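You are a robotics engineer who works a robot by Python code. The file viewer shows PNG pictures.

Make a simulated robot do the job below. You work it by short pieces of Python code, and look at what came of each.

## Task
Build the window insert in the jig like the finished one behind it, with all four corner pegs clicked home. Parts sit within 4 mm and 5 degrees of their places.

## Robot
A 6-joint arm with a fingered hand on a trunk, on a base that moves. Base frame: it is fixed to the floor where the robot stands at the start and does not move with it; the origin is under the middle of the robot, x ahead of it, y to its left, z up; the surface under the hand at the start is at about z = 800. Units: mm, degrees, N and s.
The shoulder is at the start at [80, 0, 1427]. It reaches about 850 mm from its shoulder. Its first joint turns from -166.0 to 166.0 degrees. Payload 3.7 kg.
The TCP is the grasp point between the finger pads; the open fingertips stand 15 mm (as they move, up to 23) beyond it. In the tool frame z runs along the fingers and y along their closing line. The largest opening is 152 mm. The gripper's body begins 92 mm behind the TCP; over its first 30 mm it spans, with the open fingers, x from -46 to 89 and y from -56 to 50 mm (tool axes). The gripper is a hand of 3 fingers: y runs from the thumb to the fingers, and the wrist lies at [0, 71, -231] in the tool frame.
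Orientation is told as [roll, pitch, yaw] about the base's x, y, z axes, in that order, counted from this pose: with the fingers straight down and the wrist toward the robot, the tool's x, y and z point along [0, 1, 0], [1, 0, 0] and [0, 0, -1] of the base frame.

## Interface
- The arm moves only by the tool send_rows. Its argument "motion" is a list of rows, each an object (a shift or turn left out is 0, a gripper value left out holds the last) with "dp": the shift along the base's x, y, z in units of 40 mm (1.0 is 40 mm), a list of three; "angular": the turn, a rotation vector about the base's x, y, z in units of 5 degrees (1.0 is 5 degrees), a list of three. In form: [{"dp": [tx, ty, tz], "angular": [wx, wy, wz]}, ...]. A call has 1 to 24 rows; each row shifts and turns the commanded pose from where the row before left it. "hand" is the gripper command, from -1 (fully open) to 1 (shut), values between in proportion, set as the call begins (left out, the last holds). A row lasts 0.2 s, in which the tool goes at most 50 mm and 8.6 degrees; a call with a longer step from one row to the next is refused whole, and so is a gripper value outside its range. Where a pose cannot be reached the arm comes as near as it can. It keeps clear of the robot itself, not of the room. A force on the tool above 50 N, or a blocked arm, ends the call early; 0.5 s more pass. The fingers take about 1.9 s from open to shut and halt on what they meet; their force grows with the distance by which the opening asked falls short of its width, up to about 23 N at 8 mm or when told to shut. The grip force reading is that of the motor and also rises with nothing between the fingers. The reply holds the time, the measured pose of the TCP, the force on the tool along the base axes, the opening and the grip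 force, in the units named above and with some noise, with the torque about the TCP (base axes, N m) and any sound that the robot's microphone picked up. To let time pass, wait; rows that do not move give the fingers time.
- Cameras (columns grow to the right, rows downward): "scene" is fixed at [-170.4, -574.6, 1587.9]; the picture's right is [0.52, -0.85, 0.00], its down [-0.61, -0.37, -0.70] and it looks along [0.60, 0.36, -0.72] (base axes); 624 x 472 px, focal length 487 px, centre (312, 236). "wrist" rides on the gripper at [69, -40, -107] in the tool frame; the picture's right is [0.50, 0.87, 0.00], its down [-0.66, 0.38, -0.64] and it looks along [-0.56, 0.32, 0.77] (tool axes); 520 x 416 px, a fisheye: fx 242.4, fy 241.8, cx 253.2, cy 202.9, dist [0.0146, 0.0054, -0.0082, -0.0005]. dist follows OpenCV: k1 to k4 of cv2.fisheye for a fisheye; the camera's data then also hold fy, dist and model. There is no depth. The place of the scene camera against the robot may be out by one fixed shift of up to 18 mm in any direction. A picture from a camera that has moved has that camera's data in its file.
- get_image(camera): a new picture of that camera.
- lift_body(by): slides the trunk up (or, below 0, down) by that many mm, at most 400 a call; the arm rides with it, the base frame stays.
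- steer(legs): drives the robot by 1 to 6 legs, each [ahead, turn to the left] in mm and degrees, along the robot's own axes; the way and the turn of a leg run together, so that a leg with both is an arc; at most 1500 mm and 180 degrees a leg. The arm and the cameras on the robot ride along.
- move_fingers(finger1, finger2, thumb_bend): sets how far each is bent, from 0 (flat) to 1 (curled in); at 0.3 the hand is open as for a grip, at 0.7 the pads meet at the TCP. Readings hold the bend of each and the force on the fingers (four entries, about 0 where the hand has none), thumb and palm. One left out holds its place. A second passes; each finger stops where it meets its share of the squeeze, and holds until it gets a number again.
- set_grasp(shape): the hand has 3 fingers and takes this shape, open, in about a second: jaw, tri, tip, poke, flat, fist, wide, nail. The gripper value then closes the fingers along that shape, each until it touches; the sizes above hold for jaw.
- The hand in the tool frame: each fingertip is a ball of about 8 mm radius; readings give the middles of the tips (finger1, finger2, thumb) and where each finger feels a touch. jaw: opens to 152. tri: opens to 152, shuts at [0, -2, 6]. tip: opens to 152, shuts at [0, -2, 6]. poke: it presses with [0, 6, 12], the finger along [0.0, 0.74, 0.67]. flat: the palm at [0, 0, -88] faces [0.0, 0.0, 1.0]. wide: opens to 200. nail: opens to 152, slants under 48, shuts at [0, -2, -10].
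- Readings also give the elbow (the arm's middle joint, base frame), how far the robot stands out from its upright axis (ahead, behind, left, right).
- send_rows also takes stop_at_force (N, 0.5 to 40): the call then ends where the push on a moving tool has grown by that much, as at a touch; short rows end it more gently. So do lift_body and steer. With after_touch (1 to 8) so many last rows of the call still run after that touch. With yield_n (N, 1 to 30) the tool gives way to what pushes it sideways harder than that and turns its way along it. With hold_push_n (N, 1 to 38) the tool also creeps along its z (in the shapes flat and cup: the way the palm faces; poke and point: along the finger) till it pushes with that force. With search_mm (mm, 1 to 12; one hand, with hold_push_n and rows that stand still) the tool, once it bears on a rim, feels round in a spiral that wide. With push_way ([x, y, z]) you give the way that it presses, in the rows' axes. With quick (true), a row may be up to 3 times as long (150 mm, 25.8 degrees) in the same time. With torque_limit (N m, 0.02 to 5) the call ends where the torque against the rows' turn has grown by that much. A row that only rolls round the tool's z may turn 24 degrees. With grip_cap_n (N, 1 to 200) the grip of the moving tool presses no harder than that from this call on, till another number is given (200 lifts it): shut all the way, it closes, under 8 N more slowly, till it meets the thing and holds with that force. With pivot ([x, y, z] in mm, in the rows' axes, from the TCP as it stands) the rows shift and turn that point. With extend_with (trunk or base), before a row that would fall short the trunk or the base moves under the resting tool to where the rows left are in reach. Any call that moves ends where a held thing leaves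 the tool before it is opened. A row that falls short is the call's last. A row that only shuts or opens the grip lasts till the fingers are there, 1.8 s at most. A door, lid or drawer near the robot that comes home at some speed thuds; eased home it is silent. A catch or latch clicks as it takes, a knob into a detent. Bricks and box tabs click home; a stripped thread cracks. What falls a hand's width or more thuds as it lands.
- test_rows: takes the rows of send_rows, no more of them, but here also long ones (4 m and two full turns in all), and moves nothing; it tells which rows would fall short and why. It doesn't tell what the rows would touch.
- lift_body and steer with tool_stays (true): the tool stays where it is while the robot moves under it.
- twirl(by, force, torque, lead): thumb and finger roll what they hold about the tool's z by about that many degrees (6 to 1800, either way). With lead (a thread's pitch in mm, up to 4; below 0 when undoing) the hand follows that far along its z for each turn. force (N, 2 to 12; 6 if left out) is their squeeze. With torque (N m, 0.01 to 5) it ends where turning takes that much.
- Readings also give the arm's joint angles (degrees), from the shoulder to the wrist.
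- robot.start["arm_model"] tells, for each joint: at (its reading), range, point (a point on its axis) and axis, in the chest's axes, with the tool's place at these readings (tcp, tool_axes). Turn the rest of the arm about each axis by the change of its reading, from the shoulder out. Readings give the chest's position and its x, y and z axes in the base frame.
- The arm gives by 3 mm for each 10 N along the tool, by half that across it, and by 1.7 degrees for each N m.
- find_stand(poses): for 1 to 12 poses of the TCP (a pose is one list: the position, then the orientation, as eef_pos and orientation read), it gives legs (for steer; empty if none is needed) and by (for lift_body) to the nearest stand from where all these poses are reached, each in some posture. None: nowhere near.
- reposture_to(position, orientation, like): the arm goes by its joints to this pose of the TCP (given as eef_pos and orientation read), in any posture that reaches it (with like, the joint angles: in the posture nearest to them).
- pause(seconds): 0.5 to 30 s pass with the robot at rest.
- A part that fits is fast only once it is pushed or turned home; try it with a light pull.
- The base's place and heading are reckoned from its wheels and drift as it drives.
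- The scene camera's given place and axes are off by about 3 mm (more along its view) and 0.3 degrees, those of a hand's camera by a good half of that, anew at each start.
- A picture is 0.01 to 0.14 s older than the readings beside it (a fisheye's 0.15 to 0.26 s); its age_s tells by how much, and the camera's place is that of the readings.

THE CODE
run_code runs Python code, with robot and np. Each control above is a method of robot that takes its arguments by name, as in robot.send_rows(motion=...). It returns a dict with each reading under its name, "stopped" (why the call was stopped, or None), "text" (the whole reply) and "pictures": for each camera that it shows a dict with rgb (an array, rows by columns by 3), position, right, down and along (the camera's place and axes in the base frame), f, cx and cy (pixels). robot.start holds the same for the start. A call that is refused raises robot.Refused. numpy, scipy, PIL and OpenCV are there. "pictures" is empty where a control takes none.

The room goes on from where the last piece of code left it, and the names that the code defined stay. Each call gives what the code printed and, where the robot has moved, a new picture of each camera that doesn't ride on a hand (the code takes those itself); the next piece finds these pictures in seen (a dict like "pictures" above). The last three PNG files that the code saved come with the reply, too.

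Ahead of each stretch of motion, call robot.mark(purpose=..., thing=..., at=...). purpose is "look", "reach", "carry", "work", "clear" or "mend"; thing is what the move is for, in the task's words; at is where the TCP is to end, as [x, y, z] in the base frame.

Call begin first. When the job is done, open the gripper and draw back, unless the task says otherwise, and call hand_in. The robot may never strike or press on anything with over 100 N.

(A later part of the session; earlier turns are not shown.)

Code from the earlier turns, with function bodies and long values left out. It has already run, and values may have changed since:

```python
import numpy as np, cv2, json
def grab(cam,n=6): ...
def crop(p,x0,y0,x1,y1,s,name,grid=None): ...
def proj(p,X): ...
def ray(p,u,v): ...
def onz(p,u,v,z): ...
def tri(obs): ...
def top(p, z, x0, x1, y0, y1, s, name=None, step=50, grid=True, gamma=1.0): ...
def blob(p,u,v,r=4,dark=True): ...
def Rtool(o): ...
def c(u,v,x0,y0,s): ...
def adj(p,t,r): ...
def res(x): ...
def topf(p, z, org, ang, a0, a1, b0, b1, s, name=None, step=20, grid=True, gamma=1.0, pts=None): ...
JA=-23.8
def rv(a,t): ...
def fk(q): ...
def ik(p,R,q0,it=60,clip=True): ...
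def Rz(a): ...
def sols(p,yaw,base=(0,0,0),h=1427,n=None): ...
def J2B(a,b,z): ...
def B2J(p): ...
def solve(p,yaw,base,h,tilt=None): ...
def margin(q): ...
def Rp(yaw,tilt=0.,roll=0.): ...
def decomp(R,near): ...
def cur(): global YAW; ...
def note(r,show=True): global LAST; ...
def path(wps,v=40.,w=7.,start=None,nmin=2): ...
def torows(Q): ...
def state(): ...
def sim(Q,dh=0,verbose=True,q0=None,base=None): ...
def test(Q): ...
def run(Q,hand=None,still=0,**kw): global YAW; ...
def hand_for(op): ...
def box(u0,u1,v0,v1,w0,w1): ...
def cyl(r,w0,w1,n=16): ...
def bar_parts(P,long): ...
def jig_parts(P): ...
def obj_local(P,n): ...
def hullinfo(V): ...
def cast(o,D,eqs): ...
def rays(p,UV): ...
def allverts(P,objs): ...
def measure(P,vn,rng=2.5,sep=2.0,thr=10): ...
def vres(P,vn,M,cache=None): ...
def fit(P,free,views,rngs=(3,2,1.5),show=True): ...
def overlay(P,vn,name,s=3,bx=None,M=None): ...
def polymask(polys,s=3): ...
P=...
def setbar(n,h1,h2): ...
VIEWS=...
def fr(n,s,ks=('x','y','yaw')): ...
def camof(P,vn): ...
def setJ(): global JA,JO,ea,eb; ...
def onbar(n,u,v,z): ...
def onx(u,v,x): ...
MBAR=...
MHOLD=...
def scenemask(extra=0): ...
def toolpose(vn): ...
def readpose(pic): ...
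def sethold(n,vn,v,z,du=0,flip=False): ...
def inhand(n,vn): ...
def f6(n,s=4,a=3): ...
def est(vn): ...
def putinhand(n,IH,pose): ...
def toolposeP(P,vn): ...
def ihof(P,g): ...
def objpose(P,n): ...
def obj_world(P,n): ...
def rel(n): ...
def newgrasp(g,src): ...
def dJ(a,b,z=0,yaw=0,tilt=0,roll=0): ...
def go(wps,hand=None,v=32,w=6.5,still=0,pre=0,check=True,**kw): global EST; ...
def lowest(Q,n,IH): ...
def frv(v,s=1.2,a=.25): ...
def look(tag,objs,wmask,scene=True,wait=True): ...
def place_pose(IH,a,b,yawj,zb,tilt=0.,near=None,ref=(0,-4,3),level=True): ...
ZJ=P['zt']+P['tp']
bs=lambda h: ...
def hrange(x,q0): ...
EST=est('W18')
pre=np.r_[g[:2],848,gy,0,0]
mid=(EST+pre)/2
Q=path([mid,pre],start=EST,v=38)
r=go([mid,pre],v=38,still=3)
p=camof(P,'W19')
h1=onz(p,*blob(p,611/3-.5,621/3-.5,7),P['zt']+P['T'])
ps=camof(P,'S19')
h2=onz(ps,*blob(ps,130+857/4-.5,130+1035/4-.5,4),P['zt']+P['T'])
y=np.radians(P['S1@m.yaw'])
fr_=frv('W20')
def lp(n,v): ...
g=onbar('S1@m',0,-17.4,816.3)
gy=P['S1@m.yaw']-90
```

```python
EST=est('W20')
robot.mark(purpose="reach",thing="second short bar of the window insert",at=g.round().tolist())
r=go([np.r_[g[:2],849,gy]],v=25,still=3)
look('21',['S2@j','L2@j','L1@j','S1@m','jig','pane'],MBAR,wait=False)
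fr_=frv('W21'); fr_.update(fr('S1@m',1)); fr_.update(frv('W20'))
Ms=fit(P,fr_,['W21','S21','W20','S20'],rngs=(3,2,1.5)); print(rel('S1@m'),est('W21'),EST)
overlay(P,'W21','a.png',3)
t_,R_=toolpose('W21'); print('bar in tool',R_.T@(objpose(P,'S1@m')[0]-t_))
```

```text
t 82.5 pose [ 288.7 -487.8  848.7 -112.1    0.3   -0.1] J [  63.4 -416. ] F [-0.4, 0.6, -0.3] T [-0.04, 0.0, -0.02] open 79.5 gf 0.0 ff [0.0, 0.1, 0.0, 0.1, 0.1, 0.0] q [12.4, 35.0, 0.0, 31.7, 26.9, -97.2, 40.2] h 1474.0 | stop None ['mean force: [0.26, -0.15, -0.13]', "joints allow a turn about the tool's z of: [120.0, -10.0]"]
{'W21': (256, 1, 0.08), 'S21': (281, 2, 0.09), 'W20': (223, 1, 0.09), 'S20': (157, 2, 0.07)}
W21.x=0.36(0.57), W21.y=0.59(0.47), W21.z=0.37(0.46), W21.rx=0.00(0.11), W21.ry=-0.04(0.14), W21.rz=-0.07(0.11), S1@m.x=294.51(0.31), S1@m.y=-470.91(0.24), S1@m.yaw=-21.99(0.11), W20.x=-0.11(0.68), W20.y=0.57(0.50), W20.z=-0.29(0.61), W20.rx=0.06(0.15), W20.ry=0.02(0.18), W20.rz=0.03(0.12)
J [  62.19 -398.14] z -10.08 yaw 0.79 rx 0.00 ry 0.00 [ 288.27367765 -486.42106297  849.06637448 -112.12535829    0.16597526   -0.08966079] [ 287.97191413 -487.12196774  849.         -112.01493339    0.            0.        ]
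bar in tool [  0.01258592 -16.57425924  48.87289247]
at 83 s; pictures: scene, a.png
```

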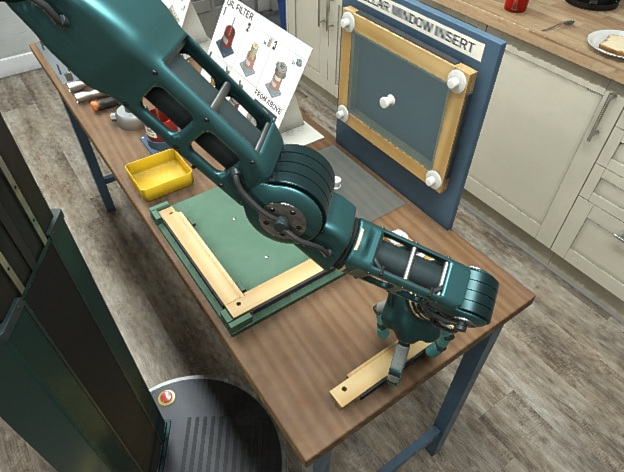

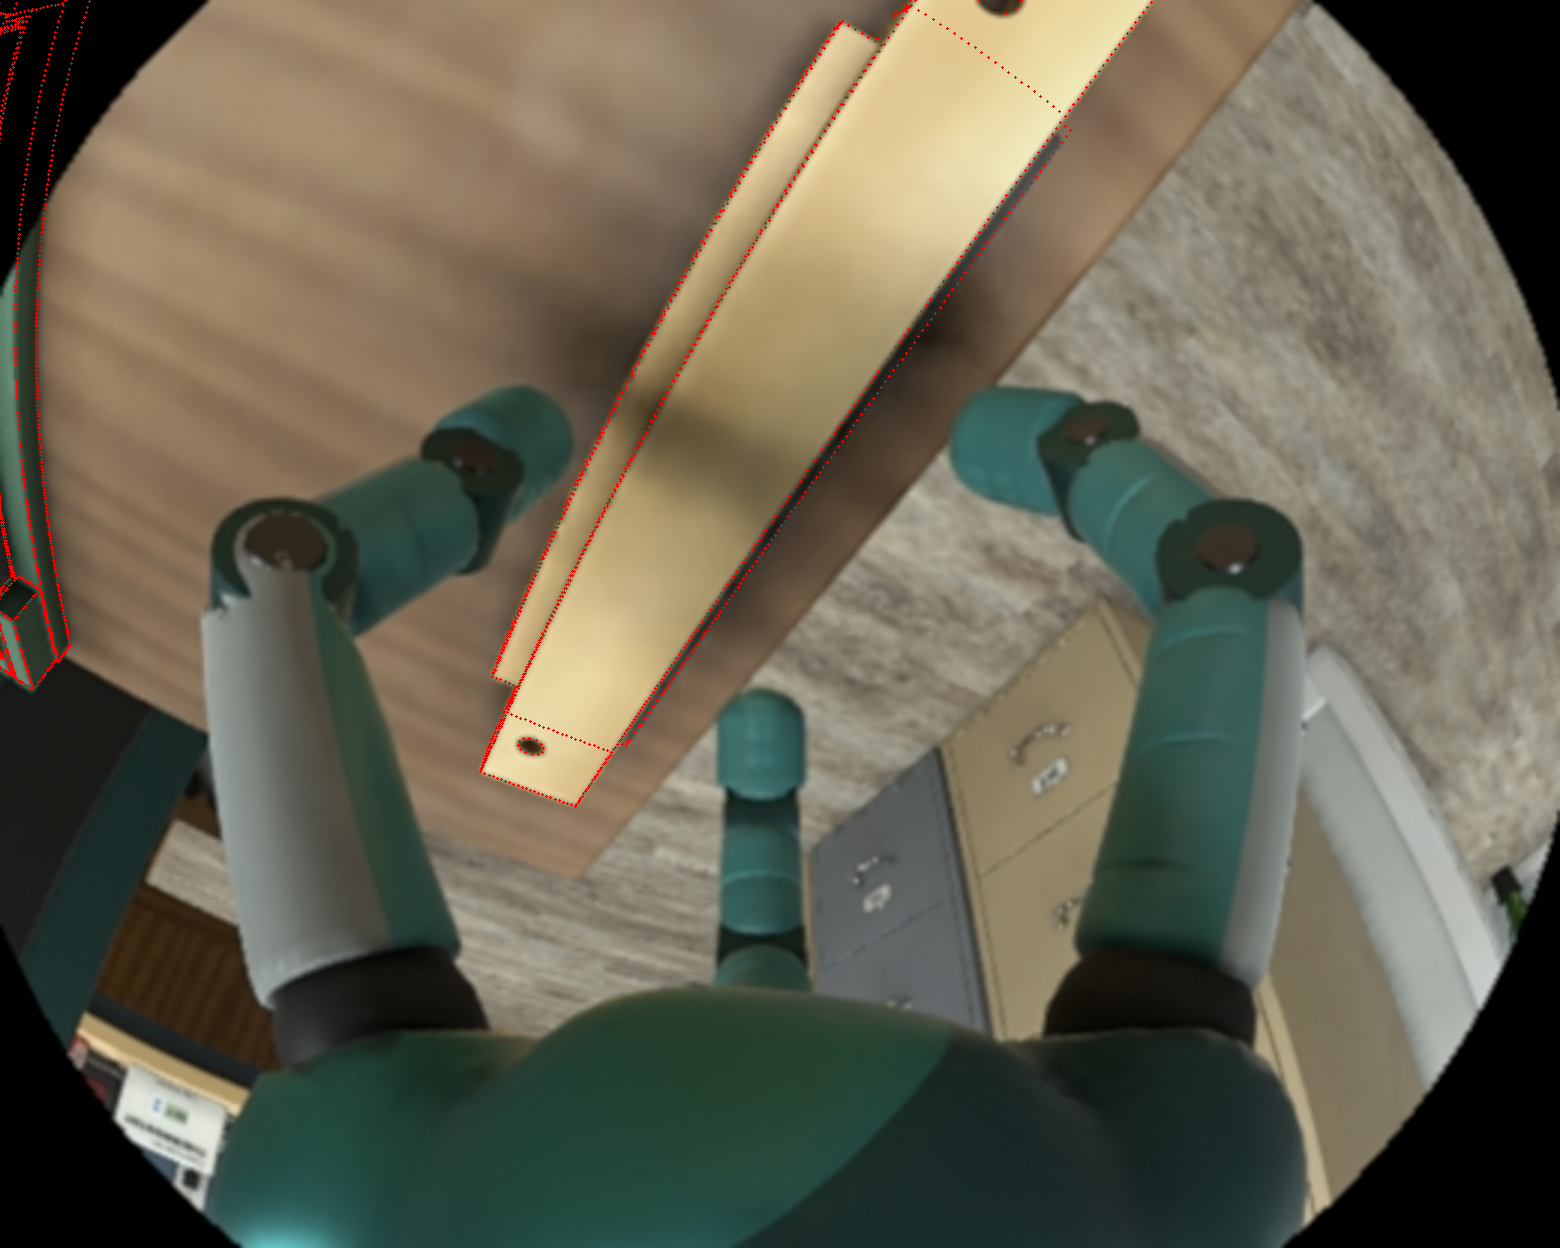

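```python
EST=est('W21')
r=note(robot.lift_body(by=-32.6,stop_at_force=4)); EST[2]-=32.6
if r['stopped'] is None:
    r=note(robot.send_rows(motion=[{'dp':[0,0,0]}],hand=hand_for(53))); print(r['fingertips'],r['bend'])
IH=ihof(P,'g3')
hov=place_pose(IH,0,156.8,180,ZJ+25+24,near=67)
up=EST+[0,0,34,0,0,0]
wps=[up,np.r_[J2B(105,-320,866),-75,-4,0],np.r_[J2B(135,-150,866),-22,-8,0],np.r_[J2B(95,30,870),28,-4,0],hov]
Q=path(wps,start=EST,v=40,w=8); print(len(Q)); sim(Q); test(Q); print(lowest(Q,'S1',IH))
```

```text
t 85.3 pose [ 288.6 -488.1  815.9 -112.1    0.3   -0.1] J [  63.4 -416.3] F [0.5, 0.4, 0.9] T [0.01, 0.01, 0.01] open 79.5 gf 0.0 ff [0.1, 0.0, 0.0, 0.0, 0.0, 0.1] q [12.5, 34.9, 0.0, 31.7, 26.8, -97.1, 40.1] h 1441.7 | stop None []
t 86.6 pose [ 288.6 -488.2  816.  -112.1    0.4   -0.1] J [  63.4 -416.4] F [-0.8, -0.7, -0.4] T [0.06, -0.01, 0.04] open 59.3 gf 18.5 ff [12.3, 12.3, 0.1, 0.0, 23.5, 0.1] q [12.5, 35.0, 0.0, 31.6, 26.9, -97.2, 40.1] h 1441.7 | stop None ['mean force: [-0.16, 0.12, 0.2]', 'touch: [[21.2, 6.7, 2.3], [-21.6, 6.8, 3.3], [-0.3, -38.6, 5.5]]', "joints allow a turn about the tool's z of: [120.0, -10.0]"]
[[21.1, 11.6, 2.4], [-21.3, 11.8, 1.5], [0.4, -43.9, 6.8]] [0.63, 0.63, 0.51]
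27
[ 288 -486  816 -112    0    0] [ 12  35  33  27 -97  40] e0.0 m17.5 [ 176 -342 1181]
[ 288 -486  829 -112    0    0] [  12   32   41   27 -102   43] e0.0 m12.6 [ 172 -331 1171]
[ 290 -485  854 -111    0    0] [  12   29   52   28 -110   46] e0.0 m5.3 [ 168 -318 1161]
[ 306 -471  861 -104   -1    0] [   8   28   55   26 -113   44] e0.0 m1.8 [ 177 -307 1157]
[ 322 -457  863  -96   -2    0] [   4   27   58   24 -115   40] e0.0 m-0.4 [ 187 -297 1154]
[ 338 -442  865  -88   -3    0] [   0   27   59   21 -117   37] e0.0 m-2.1 [ 196 -288 1152]
[ 354 -427  866  -80   -3    0] [  -3   26   61   19 -119   33] e0.0 m-3.5 [ 204 -278 1150]
[ 369 -410  866  -73   -4    0] [  -7   25   62   16 -120   28] e0.0 m-4.6 [ 211 -268 1148]
[ 384 -392  866  -65   -5    0] [ -12   25   63   14 -120   24] e0.0 m-5.4 [ 218 -257 1146]
[ 400 -372  866  -57   -6    0] [ -16   24   64   11 -121   20] e0.0 m-5.9 [ 225 -245 1145]
[ 416 -351  866  -49   -7    0] [ -20   24   65    9 -121   16] e0.0 m-6.2 [ 232 -234 1144]
[ 430 -329  866  -42   -7    0] [ -25   24   66    7 -121   12] e0.0 m-6.3 [ 237 -222 1143]
[ 443 -306  866  -34   -8    0] [ -29   23   66    4 -121    8] e0.0 m-6.3 [ 242 -211 1142]
[ 453 -283  866  -26   -8    0] [ -33   23   66    2 -121    4] e0.0 m-6.5 [ 246 -199 1142]
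[ 461 -258  866  -18   -8    0] [ -37   23   67    0 -122    0] e0.0 m-6.7 [ 250 -188 1141]
[ 469 -233  866  -10   -8    0] [ -41   23   66   -2 -122   -4] e0.0 m-6.8 [ 254 -176 1142]
[ 476 -205  867   -3   -7    0] [ -46   24   65   -4 -122   -8] e0.0 m-6.8 [ 260 -164 1143]
[ 482 -177  868    5   -6    0] [ -51   25   64   -7 -122  -12] e0.0 m-6.6 [ 266 -151 1146]
[ 486 -148  868   13   -6    0] [ -55   26   62   -9 -121  -15] e0.0 m-6.3 [ 273 -136 1150]
[ 489 -118  869   21   -5    0] [ -60   27   60  -11 -121  -19] e0.0 m-5.7 [ 279 -121 1154]
[490 -88 870  28  -4   0] [ -65   28   58  -13 -120  -22] e0.0 m-4.9 [ 283 -104 1158]
[489 -56 871  36  -3   0] [ -70   30   56  -15 -119  -25] e0.0 m-4.1 [ 286  -86 1162]
[485 -23 872  44  -2   0] [ -75   31   53  -17 -118  -28] e0.0 m-3.2 [ 286  -67 1167]
[478  11 873  52  -2   0] [ -80   32   51  -18 -117  -30] e0.0 m-2.1 [ 286  -46 1172]
[469  46 875  59  -1   0] [ -86   34   47  -20 -116  -32] e0.0 m-0.5 [ 284  -24 1180]
[462  70 876  64   0   0] [ -89   36   44  -21 -114  -33] e0.0 m0.9 [ 283   -8 1186]
[459  82 876  67   0   0] [ -91   37   42  -21 -113  -34] e0.0 m1.8 [ 283    1 1191]
would fall short: row 5, 6, 7, 8, 9, 10, 11, 12, 13, 14, 15, 16, 17, 18, 19, 20, 21, 22, 23, 24 (row 5: joint 5 at its end (1 is at the shoulder); short by 20.0 mm and 7.0 degrees; another posture of the arm reaches the last pose; with extend_with the robot looks for a place from which the rows are in reach)
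fingertips at the last pose, as now bent (base frame): [[444.0, 100.0, 874.0], [483.0, 84.0, 874.0], [442.0, 40.0, 870.0]]
[(799, 800), (812, 813), (836, 837), (842, 843), (845, 845), (846, 846), (846, 846), (846, 846), (845, 845), (845, 845), (844, 844), (844, 844), (844, 843), (843, 843), (843, 843), (844, 844), (845, 845), (846, 846), (847, 847), (849, 849), (850, 850), (851, 852), (853, 853), (855, 855), (857, 857), (858, 859), (859, 859)]
at 87 s; pictures: scene
```

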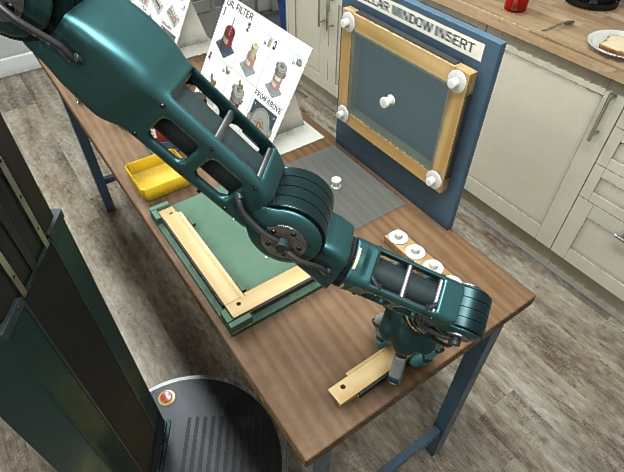

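```python
robot.mark(purpose="carry",thing="second short bar of the window insert",at=J2B(0,175,827).round().tolist())
r=note(robot.lift_body(by=36)); EST[2]+=36
hov=place_pose(IH,0,156.8,180,ZJ+25+59,near=67)
wps=[np.r_[J2B(108,-310,863),-72,-5,0],np.r_[J2B(130,-150,864),-22,-10,0],np.r_[J2B(92,30,878),28,-5,0],hov]
Q=path(wps,start=EST,v=46,w=8.45); print(len(Q)); sim(Q); test(Q); print(lowest(Q,'S1',IH))
```

```text
t 87.7 pose [ 287.6 -488.1  852.3 -112.1    0.3   -0.1] J [  62.5 -416.7] F [-0.2, 0.1, 0.1] T [-0.01, 0.01, 0.03] open 59.3 gf 17.7 ff [10.7, 10.6, 0.0, 0.0, 21.1, 0.0] q [12.5, 34.6, 0.0, 32.5, 26.8, -97.6, 40.3] h 1477.8 | stop None ['touch: [[20.9, 6.9, 2.8], [-21.0, 7.3, 3.3], [0.7, -39.0, 6.8]]']
25
[ 288 -486  852 -112    0    0] [ 12  34  34  27 -98  41] e0.0 m16.9 [ 175 -340 1214]
[ 294 -482  853 -109    0    0] [ 11  33  35  26 -99  40] e0.0 m15.9 [ 179 -336 1212]
[ 306 -473  855 -104   -1    0] [   8   32   38   24 -101   38] e0.0 m13.8 [ 186 -327 1208]
[ 324 -458  858  -96   -2    0] [   4   31   42   22 -104   36] e0.0 m11.0 [ 196 -313 1202]
[ 340 -442  861  -88   -3    0] [   0   29   46   20 -106   33] e0.0 m8.7 [ 205 -299 1197]
[ 357 -424  862  -80   -4    0] [  -4   28   49   17 -108   29] e0.0 m6.7 [ 212 -285 1192]
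[ 372 -406  863  -71   -5    0] [  -9   27   51   15 -110   25] e0.0 m5.3 [ 218 -272 1188]
[ 387 -387  863  -63   -6    0] [ -13   25   54   12 -111   22] e0.0 m4.3 [ 224 -258 1185]
[ 402 -366  863  -55   -7    0] [ -17   24   56   10 -111   18] e0.0 m3.7 [ 229 -244 1181]
[ 417 -343  864  -47   -8    0] [ -22   23   57    8 -112   14] e0.0 m3.3 [ 232 -230 1178]
[ 431 -320  864  -39   -9    0] [ -26   23   59    5 -112   10] e0.0 m3.1 [ 236 -217 1176]
[ 443 -295  864  -31  -10    0] [ -31   22   60    3 -112    6] e0.0 m3.0 [ 239 -205 1175]
[ 453 -270  864  -23  -10    0] [ -35   22   61    1 -112    2] e0.0 m2.8 [ 241 -193 1174]
[ 461 -244  865  -14  -10    0] [ -40   22   61   -1 -113   -2] e0.0 m2.5 [ 245 -181 1174]
[ 469 -216  866   -6   -9    0] [ -44   22   60   -3 -113   -6] e0.0 m2.2 [ 252 -169 1175]
[ 476 -187  868    2   -8    0] [ -49   23   58   -5 -113   -9] e0.0 m1.9 [ 260 -156 1179]
[ 482 -157  871   10   -7    0] [ -54   25   56   -7 -113  -13] e0.0 m1.8 [ 269 -142 1183]
[ 486 -126  874   18   -6    0] [ -59   27   54   -9 -113  -16] e0.0 m1.8 [ 277 -126 1188]
[488 -94 877  26  -5   0] [ -64   28   52  -11 -113  -19] e0.0 m2.0 [ 283 -109 1194]
[487 -61 881  35  -4   0] [ -69   30   50  -13 -113  -22] e0.0 m2.1 [ 287  -90 1199]
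[483 -27 887  43  -3   0] [ -75   31   48  -15 -113  -25] e0.0 m2.0 [ 288  -70 1204]
[477   8 894  51  -2   0] [ -80   33   47  -17 -113  -28] e0.0 m1.7 [ 288  -48 1210]
[469  44 902  59  -1   0] [ -86   35   44  -19 -113  -31] e0.0 m1.7 [ 287  -25 1218]
[462  69 908  64   0   0] [ -89   37   42  -20 -113  -33] e0.0 m2.0 [ 285   -8 1225]
[459  82 911  67   0   0] [ -91   38   41  -21 -113  -33] e0.0 m2.3 [ 284    1 1229]
every row is in reach
fingertips at the last pose, as now bent (base frame): [[444.0, 100.0, 909.0], [483.0, 84.0, 909.0], [442.0, 40.0, 905.0]]
[(835, 836), (836, 837), (837, 838), (839, 840), (841, 841), (842, 842), (842, 842), (842, 842), (841, 841), (841, 841), (840, 840), (840, 840), (840, 840), (841, 840), (843, 842), (845, 845), (849, 849), (852, 852), (856, 857), (861, 861), (868, 868), (875, 876), (884, 885), (891, 891), (894, 894)]
at 88 s; pictures: scene
```

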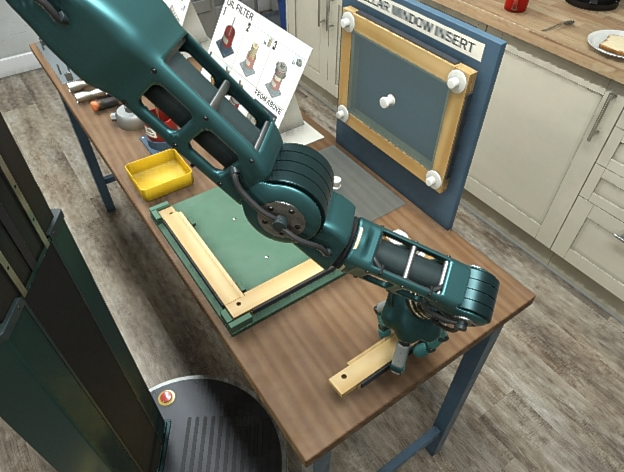

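```python
ps=camof(P,'S0')
for nm,uv in dict(cream=(220,149),dark=(199,126),red=(164,143),trayFR=(192,181),trayNR=(147,200),sign=(266,159)).items(): print(nm,B2J(onz(ps,*uv,800)).round())
V=np.concatenate([v for m,v in obj_local(P,'S1')[0]])@IH[1].T+IH[0]
sw=np.array([B2J(x[:3]+V@Rp(*x[3:]).T) for x in Q]); print('sweep a max',sw[...,0].max(1).round(),'b max',sw[...,1].max().round())
assert sw[...,0].max()<236
r=go(wps,v=46,w=8.45)
if r['stopped'] is None:
    r=note(robot.lift_body(by=-59)); EST[2]-=59
    newgrasp('g4','g3'); P['g4.y']=-19.2
    look('22',['S1@g4:22','S2@j','L2@j','L1@j','jig','pane'],MHOLD)
    fr_=frv('W22'); fr_.update(f6('g4',1.2,.8))
    Ms=fit(P,fr_,['W22','S22'],rngs=(4,3,2,1.5)); print(rel('S1@g4:22'),est('W22'),EST)
    overlay(P,'W22','a.png',3); overlay(P,'S22','b.png',6,(130,130,370,340))
```

```text
cream [103. 340.]
dark [106. 472.]
red [ -9. 451.]
trayFR [-16. 260.]
trayNR [-135.  255.]
sign [182. 232.]
sweep a max [197. 201. 207. 214. 217. 216. 213. 206. 197. 186. 172. 155. 141. 153. 168. 181. 191. 198. 200. 198. 190. 177. 158. 143. 135.] b max 184.0
t 93.0 pose [458.3  80.6 911.1  67.5  -0.2   0.6] J [ -0.3 173.8] F [-0.6, 0.1, -1.0] T [0.05, -0.01, 0.0] open 59.2 gf 17.0 ff [10.3, 10.2, 0.0, 0.1, 20.3, 0.1] q [-91.1, 36.7, 0.0, 42.7, -21.3, -113.3, -34.6] h 1477.4 | stop None ['touch: [[20.9, 6.4, 3.1], [-21.1, 7.2, 3.2], [0.0, -39.6, 6.5]]', "joints allow a turn about the tool's z of: [210.0, -130.0]"]
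t 94.3 pose [458.4  80.5 853.1  67.4  -0.3   0.6] J [ -0.2 173.7] F [0.5, 0.3, -1.2] T [0.01, -0.03, 0.01] open 59.2 gf 17.5 ff [10.3, 10.2, 0.1, 0.0, 20.4, 0.1] q [-91.1, 36.8, 0.0, 42.5, -21.2, -113.2, -34.5] h 1419.5 | stop None ['touch: [[20.8, 6.7, 2.2], [-21.3, 7.1, 2.7], [0.2, -39.1, 6.4]]']
t 94.8 pose [458.4  80.7 852.8  67.3  -0.4   0.5] J [ -0.2 173.9] F [0.0, 0.9, -1.4] T [0.01, -0.02, -0.02] open 59.2 gf 17.5 ff [10.3, 10.2, 0.1, 0.0, 20.3, 0.1] q [-91.1, 36.9, 0.0, 42.3, -21.1, -113.1, -34.4] h 1419.6 | stop None ['mean force: [-0.11, 0.09, -1.07]', 'touch: [[21.1, 6.3, 3.3], [-21.2, 7.3, 3.4], [0.5, -38.7, 6.4]]']
{'W22': (458, 0, 0.12), 'S22': (399, 2, 0.12)}
W22.x=1.36(0.62), W22.y=-1.53(0.48), W22.z=-0.35(0.58), W22.rx=0.19(0.11), W22.ry=0.18(0.11), W22.rz=0.04(0.11), g4.x=-0.74(0.71), g4.y=-18.21(0.22), g4.z=15.32(0.21), g4.yaw=179.93(0.07), g4.rx=-4.53(0.85), g4.ry=-0.01(0.14)
J [  0.27 155.08] z 26.27 yaw -179.88 rx -4.91 ry -0.73 [458.02350362  80.0763201  852.04260239  67.41197409  -0.38549134   0.72195236] [458.57554661  81.74289068 852.25661984  67.08071493  -0.           0.07229606]
at 95 s; pictures: scene, a.png, b.png
```

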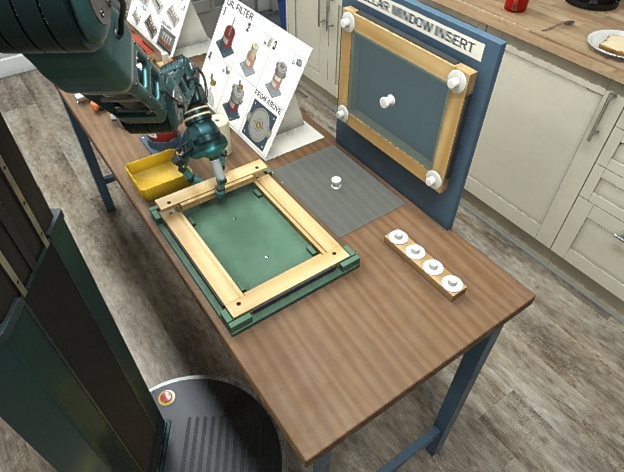

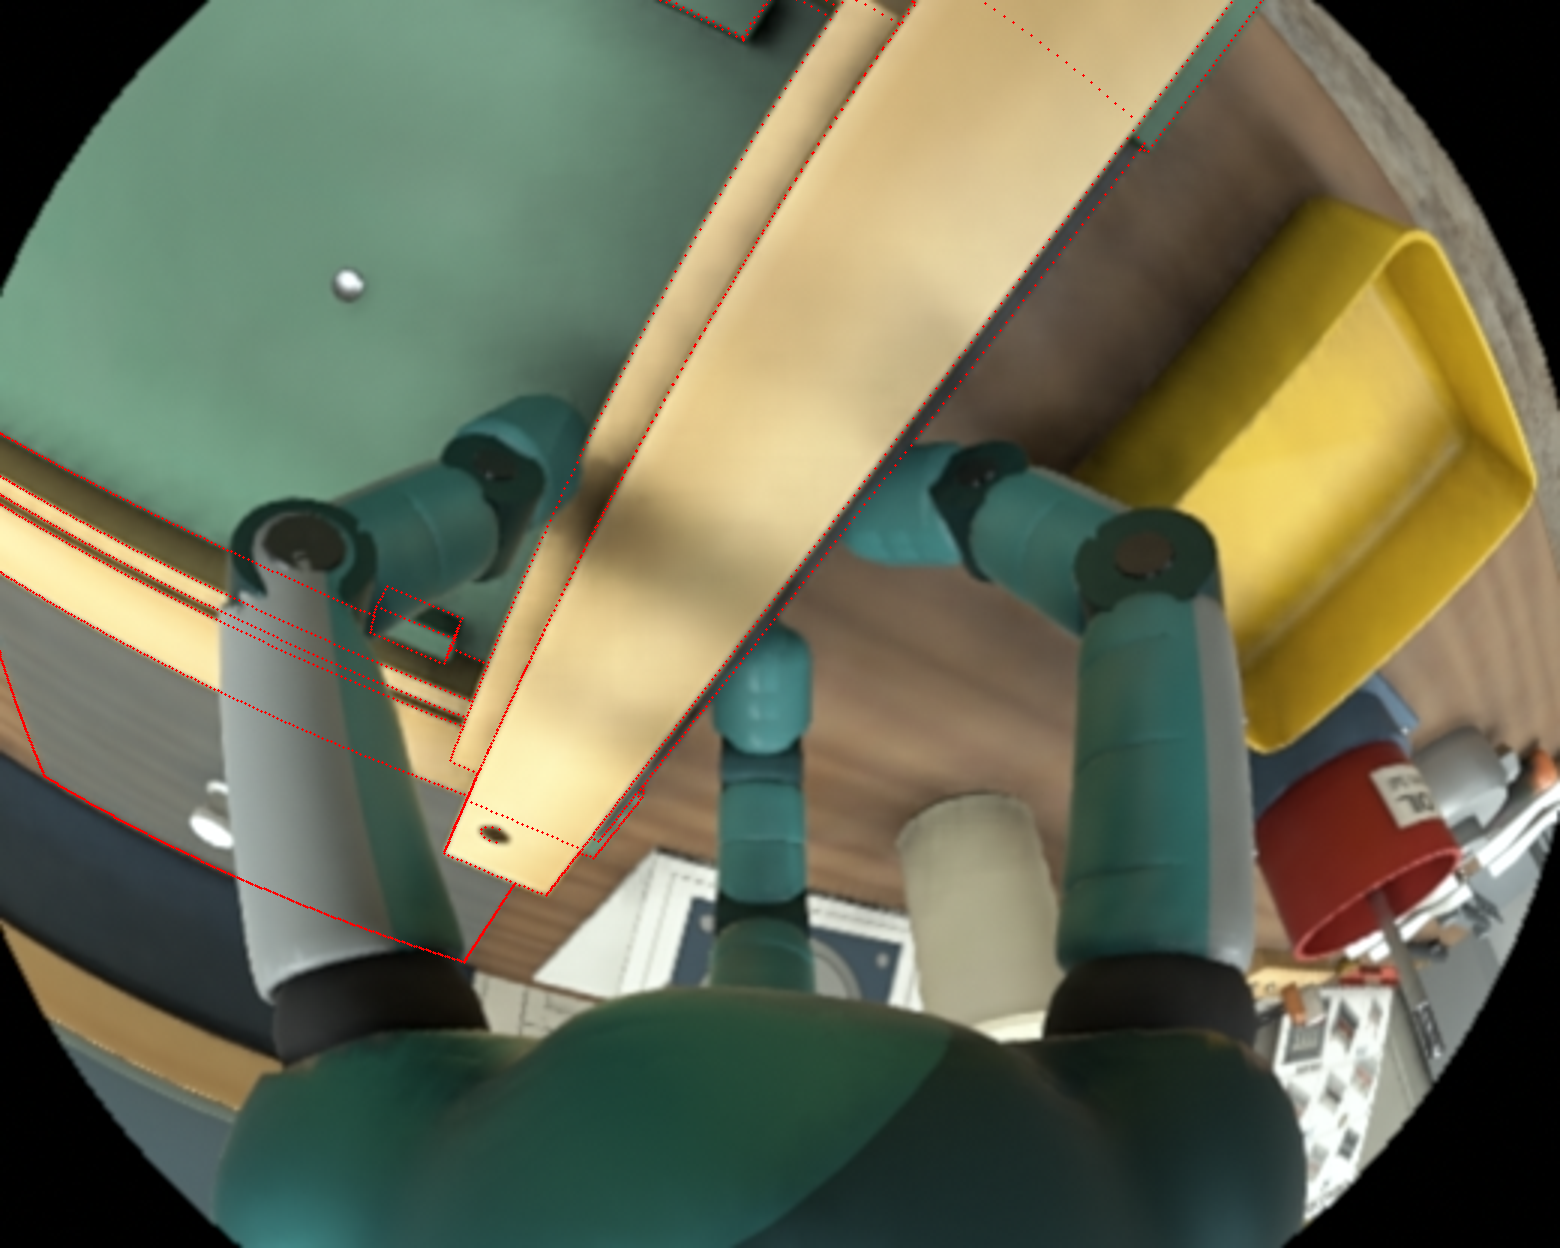

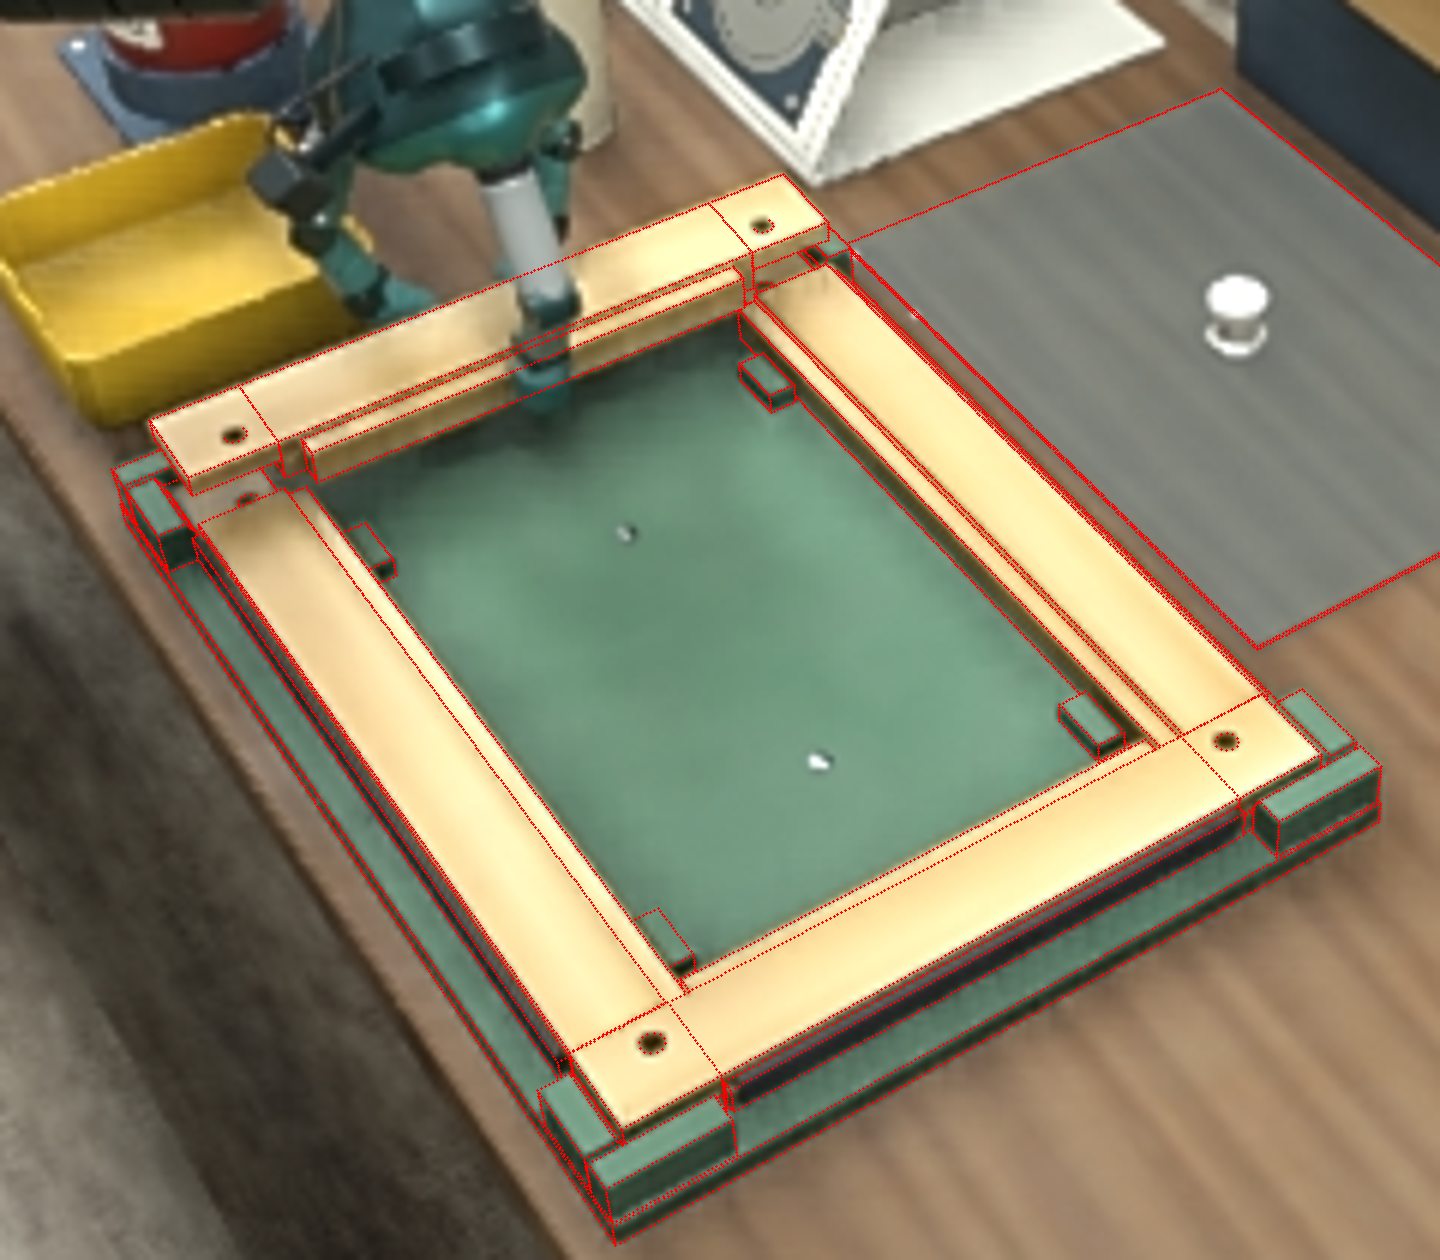

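```python
fr_=frv('W22'); fr_.update(f6('g4',1.2,.8)); fr_.update(frv('W18')); fr_.update(f6('g3c',.7,1))
for n in ('L1@j','L2@j','S2@j'): fr_.update(fr(n,.7,('x','y','z','yaw')))
Ms=fit(P,fr_,['W22','S22','W18','S18'],rngs=(2,1.5)); print(rel('S1@g4:22'),est('W22'))
EST=est('W22'); IH=ihof(P,'g4')
wp=[place_pose(IH,.1,157.2,180,ZJ+h,tilt=t,ref=(0,-6,11)) for h,t in ((18,1),(11,2.3),(-.8,2.8))]
Q=path(wp,start=EST,v=3); sim(Q); test(Q)
```

```text
{'W22': (460, 0, 0.11), 'S22': (401, 2, 0.12), 'W18': (601, 1, 0.14), 'S18': (346, 4, 0.07)}
W22.x=1.33(0.66), W22.y=-1.52(0.55), W22.z=-0.38(0.61), W22.rx=0.21(0.12), W22.ry=0.19(0.12), W22.rz=0.05(0.12), g4.x=-0.78(0.71), g4.y=-18.11(0.22), g4.z=15.35(0.21), g4.yaw=179.92(0.06), g4.rx=-4.95(0.85), g4.ry=0.00(0.14), W18.x=0.21(0.30), W18.y=1.56(0.22), W18.z=-0.36(0.30), W18.rx=-0.37(0.05), W18.ry=0.04(0.10), W18.rz=0.07(0.08), g3c.x=-0.55(0.29), g3c.y=-17.96(0.22), g3c.z=16.37(0.30), g3c.yaw=179.93(0.08), g3c.rx=-1.02(0.82), g3c.ry=0.22(0.17), L1@j.x=112.28(0.39), L1@j.y=-0.11(0.68), L1@j.z=0.90(0.48), L1@j.yaw=90.13(0.15), L2@j.x=-111.91(0.27), L2@j.y=1.03(0.70), L2@j.z=1.34(0.34), L2@j.yaw=-89.99(0.13), S2@j.x=-0.30(0.40), S2@j.y=-156.15(0.42), S2@j.z=1.64(0.56), S2@j.yaw=-0.07(0.15)
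J [  0.24 155.21] z 26.20 yaw -179.88 rx -5.34 ry -0.74 [457.97169453  80.13077156 852.0048443   67.41962954  -0.39652279   0.73899465]
[458  80 852  67   0   1] [ -91   37   43  -21 -113  -35] e0.0 m2.0 [ 283   -2 1166]
[458  81 851  67   0   1] [ -91   37   42  -21 -113  -35] e0.0 m2.3 [ 283   -1 1168]
[458  81 849  67   0   0] [ -91   38   40  -21 -112  -34] e0.0 m3.1 [ 285    2 1170]
[459  82 847  67   0   0] [ -91   39   37  -21 -111  -33] e0.0 m4.4 [ 288    5 1175]
[459  83 844  67   1   0] [ -92   40   34  -21 -109  -32] e0.0 m6.0 [ 292    9 1180]
[459  83 841  67   1   0] [ -92   42   30  -21 -107  -31] e0.0 m8.0 [ 298   14 1188]
[459  83 838  67   2   0] [ -92   44   23  -21 -104  -29] e0.0 m11.1 [ 306   21 1200]
[459  83 835  67   2   0] [-92  48  14 -20 -99 -27] e0.7 m11.5 [ 317   30 1218]
[459  83 832  67   3   0] [-92  51   6 -20 -95 -25] e3.3 m3.5 [ 326   36 1234]
[459  83 830  67   3   0] [ -92   46   19  -21 -101  -28] e5.4 m14.1 [ 309   24 1205]
[459  83 827  67   3   0] [ -92   46   16  -20 -100  -27] e14.9 m14.1 [ 312   26 1210]
[459  83 825  67   3   0] [ -92   46   16  -20 -100  -27] e17.6 m14.0 [ 311   26 1209]
[459  83 824  67   3   0] [ -92   46   16  -20 -100  -27] e18.2 m13.6 [ 312   26 1210]
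would fall short: row 9, 11 (row 9: the arm is stretched; short by 4.0 mm and 0.0 degrees; no clear posture reaches the last pose from here; it does with the tool turned by [28.0, -12.0, 0.0] degrees about the base axes; with extend_with the robot looks for a place from which the rows are in reach)
fingertips at the last pose, as now bent (base frame): [[444.0, 103.0, 821.0], [483.0, 87.0, 822.0], [442.0, 43.0, 821.0]]
at 95 s; pictures: scene
```

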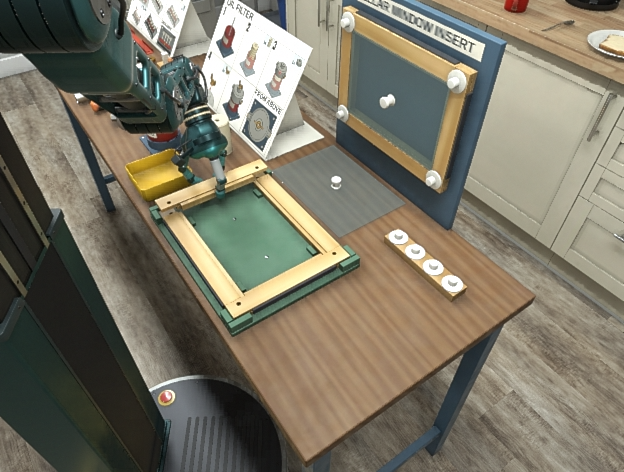

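```python
r=go([place_pose(IH,.1,157.2,180,ZJ+17,tilt=1.8,ref=(0,-6,11))],v=3,still=3)
look('23',['S1@g4:23','S2@j','L2@j','L1@j','jig','pane'],MHOLD,wait=False)
fr_=frv('W23'); fr_.update(frv('W22')); fr_.update(f6('g4',1.2,.8))
Ms=fit(P,fr_,['W22','S22','W23','S23'],rngs=(3,2,1.5)); print(rel('S1@g4:23'),est('W23'),EST)
t,R=objpose(P,'S1@g4:23'); print('lap centre',B2J(t+R@[0,0,11]))
overlay(P,'W23','a.png',3)
```

```text
t 96.7 pose [459.5  82.6 840.7  67.2   2.   -0.6] J [  0.  176.1] F [0.6, 0.3, -0.4] T [-0.01, 0.02, 0.03] open 59.2 gf 18.1 ff [10.7, 10.1, 0.1, 0.1, 20.4, 0.0] q [-92.3, 42.6, 0.0, 27.5, -21.3, -106.6, -29.8] h 1419.6 | stop None ['mean force: [-0.05, 0.07, -1.21]', 'touch: [[21.1, 6.8, 3.2], [-21.4, 6.9, 3.4], [-0.2, -39.4, 5.2]]', "joints allow a turn about the tool's z of: [10.0, -140.0]"]
{'W22': (460, 0, 0.1), 'S22': (400, 2, 0.11), 'W23': (471, 0, 0.12), 'S23': (392, 2, 0.11)}
W23.x=0.26(0.29), W23.y=-2.39(0.37), W23.z=-1.33(0.29), W23.rx=0.12(0.09), W23.ry=0.18(0.09), W23.rz=0.02(0.09), W22.x=1.36(0.61), W22.y=-1.50(0.47), W22.z=-0.44(0.57), W22.rx=0.20(0.11), W22.ry=0.18(0.11), W22.rz=0.05(0.11), g4.x=-0.53(0.71), g4.y=-18.10(0.16), g4.z=15.25(0.16), g4.yaw=179.92(0.05), g4.rx=-5.13(0.62), g4.ry=-0.05(0.12)
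J [ -0.28 157.08] z 15.95 yaw -179.87 rx -3.22 ry 0.29 [458.40759356  82.61134623 840.90593018  67.42760416   1.90919232  -0.34259221] [458.93001961  83.17685367 841.781297    67.30174839   1.8          0.00402449]
lap centre [ -0.33556759 156.45757986]
at 97 s; pictures: scene, a.png
```

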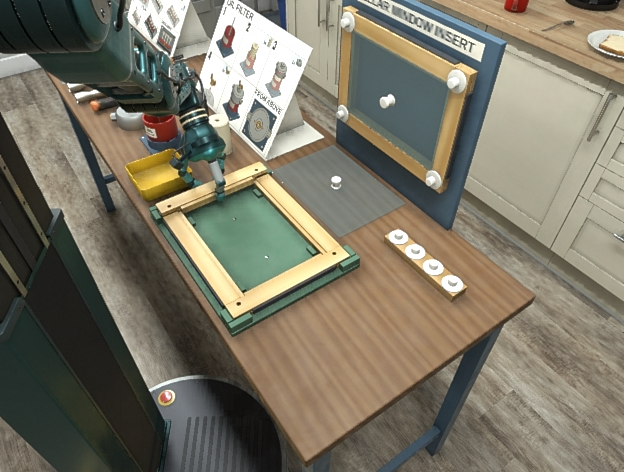

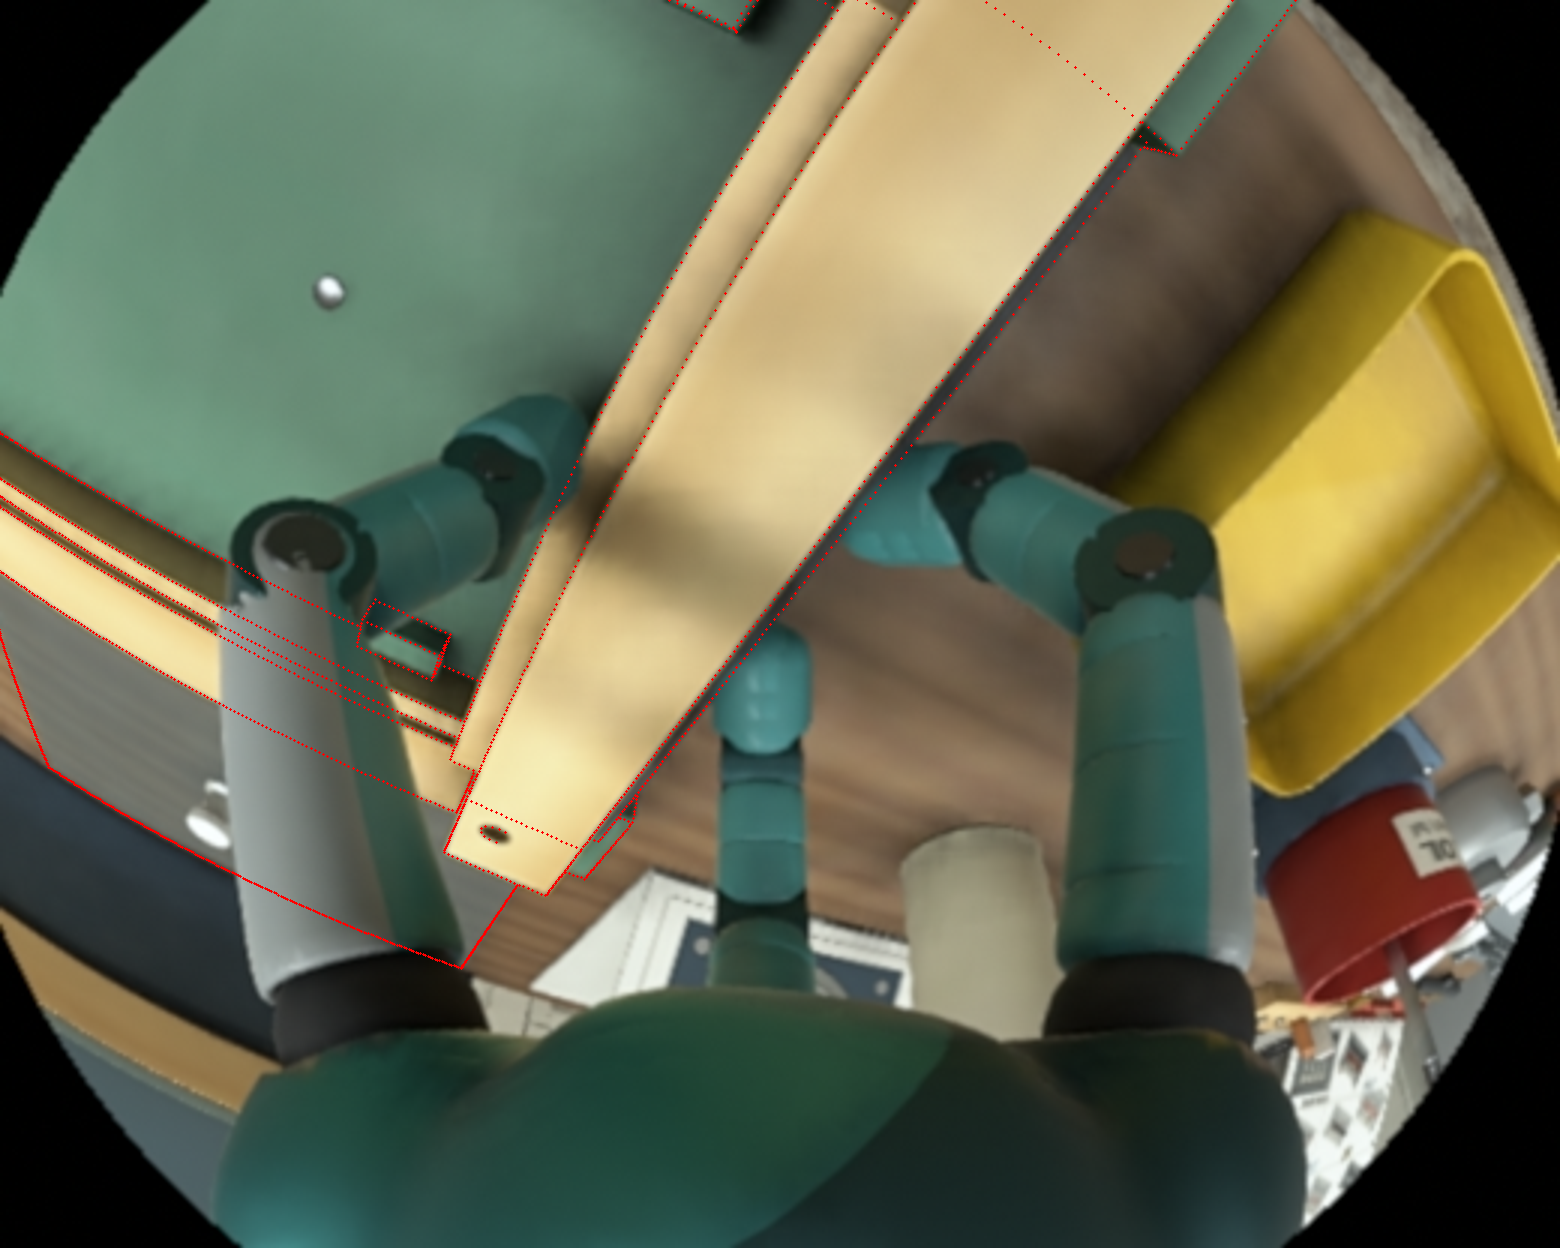

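```python
EST=est('W23')
r=go([EST+dJ(.35,.8,-1.5,-.13,0,.1)],v=1.5)
r=note(robot.lift_body(by=-16,stop_at_force=9)); EST[2]-=16
newgrasp('g4b','g4')
look('24',['S1@g4b:24','S2@j','L2@j','L1@j','jig','pane'],MHOLD)
fr_=frv('W24'); fr_.update(f6('g4b',.8,1))
Ms=fit(P,fr_,['W24','S24'],rngs=(5,3,2,1.5)); print(rel('S1@g4b:24'),est('W24'),EST)
overlay(P,'W24','a.png',3); overlay(P,'S24','b.png',6,(130,130,370,340))
```

```text
t 97.7 pose [458.9  84.9 840.3  67.2   2.   -0.6] J [ -1.4 178. ] F [-0.2, -0.9, -1.3] T [0.02, 0.0, 0.01] open 59.2 gf 17.8 ff [10.8, 10.1, 0.0, 0.0, 20.4, 0.1] q [-92.3, 43.7, 0.0, 24.9, -21.1, -105.1, -29.2] h 1419.6 | stop None ['touch: [[20.9, 7.3, 2.9], [-21.0, 6.7, 3.3], [-0.8, -38.6, 6.1]]', "joints allow a turn about the tool's z of: [0.0, -140.0]"]
t 99.7 pose [459.2  83.9 827.   67.3   2.4  -0.6] J [ -0.7 177.2] F [0.0, -0.6, 3.8] T [-0.1, 0.08, -0.02] open 59.2 gf 18.2 ff [10.8, 10.1, 0.0, 0.0, 21.1, 0.0] q [-92.3, 44.8, 0.0, 22.7, -21.1, -104.4, -28.8] h 1404.6 | stop None ['touch: [[21.0, 7.1, 2.0], [-20.5, 6.9, 3.1], [-0.3, -39.4, 6.1]]']
t 100.2 pose [459.2  83.9 827.   67.3   2.4  -0.6] J [ -0.7 177.2] F [-0.6, -0.7, 3.7] T [-0.09, 0.11, 0.0] open 59.2 gf 18.1 ff [10.9, 10.1, 0.0, 0.1, 21.1, 0.1] q [-92.3, 44.8, 0.0, 22.7, -21.1, -104.5, -28.8] h 1404.6 | stop None ['mean force: [-0.58, -0.56, 3.61]', 'touch: [[20.7, 7.5, 2.2], [-20.8, 6.7, 3.5], [0.1, -38.8, 6.1]]']
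{'W24': (521, 1, 0.12), 'S24': (387, 4, 0.1)}
W24.x=-0.39(0.23), W24.y=-3.49(0.31), W24.z=-0.67(0.23), W24.rx=0.18(0.09), W24.ry=0.11(0.09), W24.rz=0.15(0.08), g4b.x=-0.04(0.38), g4b.y=-18.31(0.20), g4b.z=14.71(0.17), g4b.yaw=179.84(0.05), g4b.rx=-4.50(0.76), g4b.ry=-0.51(0.11)
J [ -0.08 157.81] z 1.37 yaw -179.98 rx -2.38 ry -0.09 [459.41708802  83.24634812 825.71862888  67.40359504   2.12704966  -0.41301125] [459.03999949  83.21347806 823.40593018  67.29760416   1.90919232  -0.24259221]
at 100 s; pictures: scene, a.png, b.png
```

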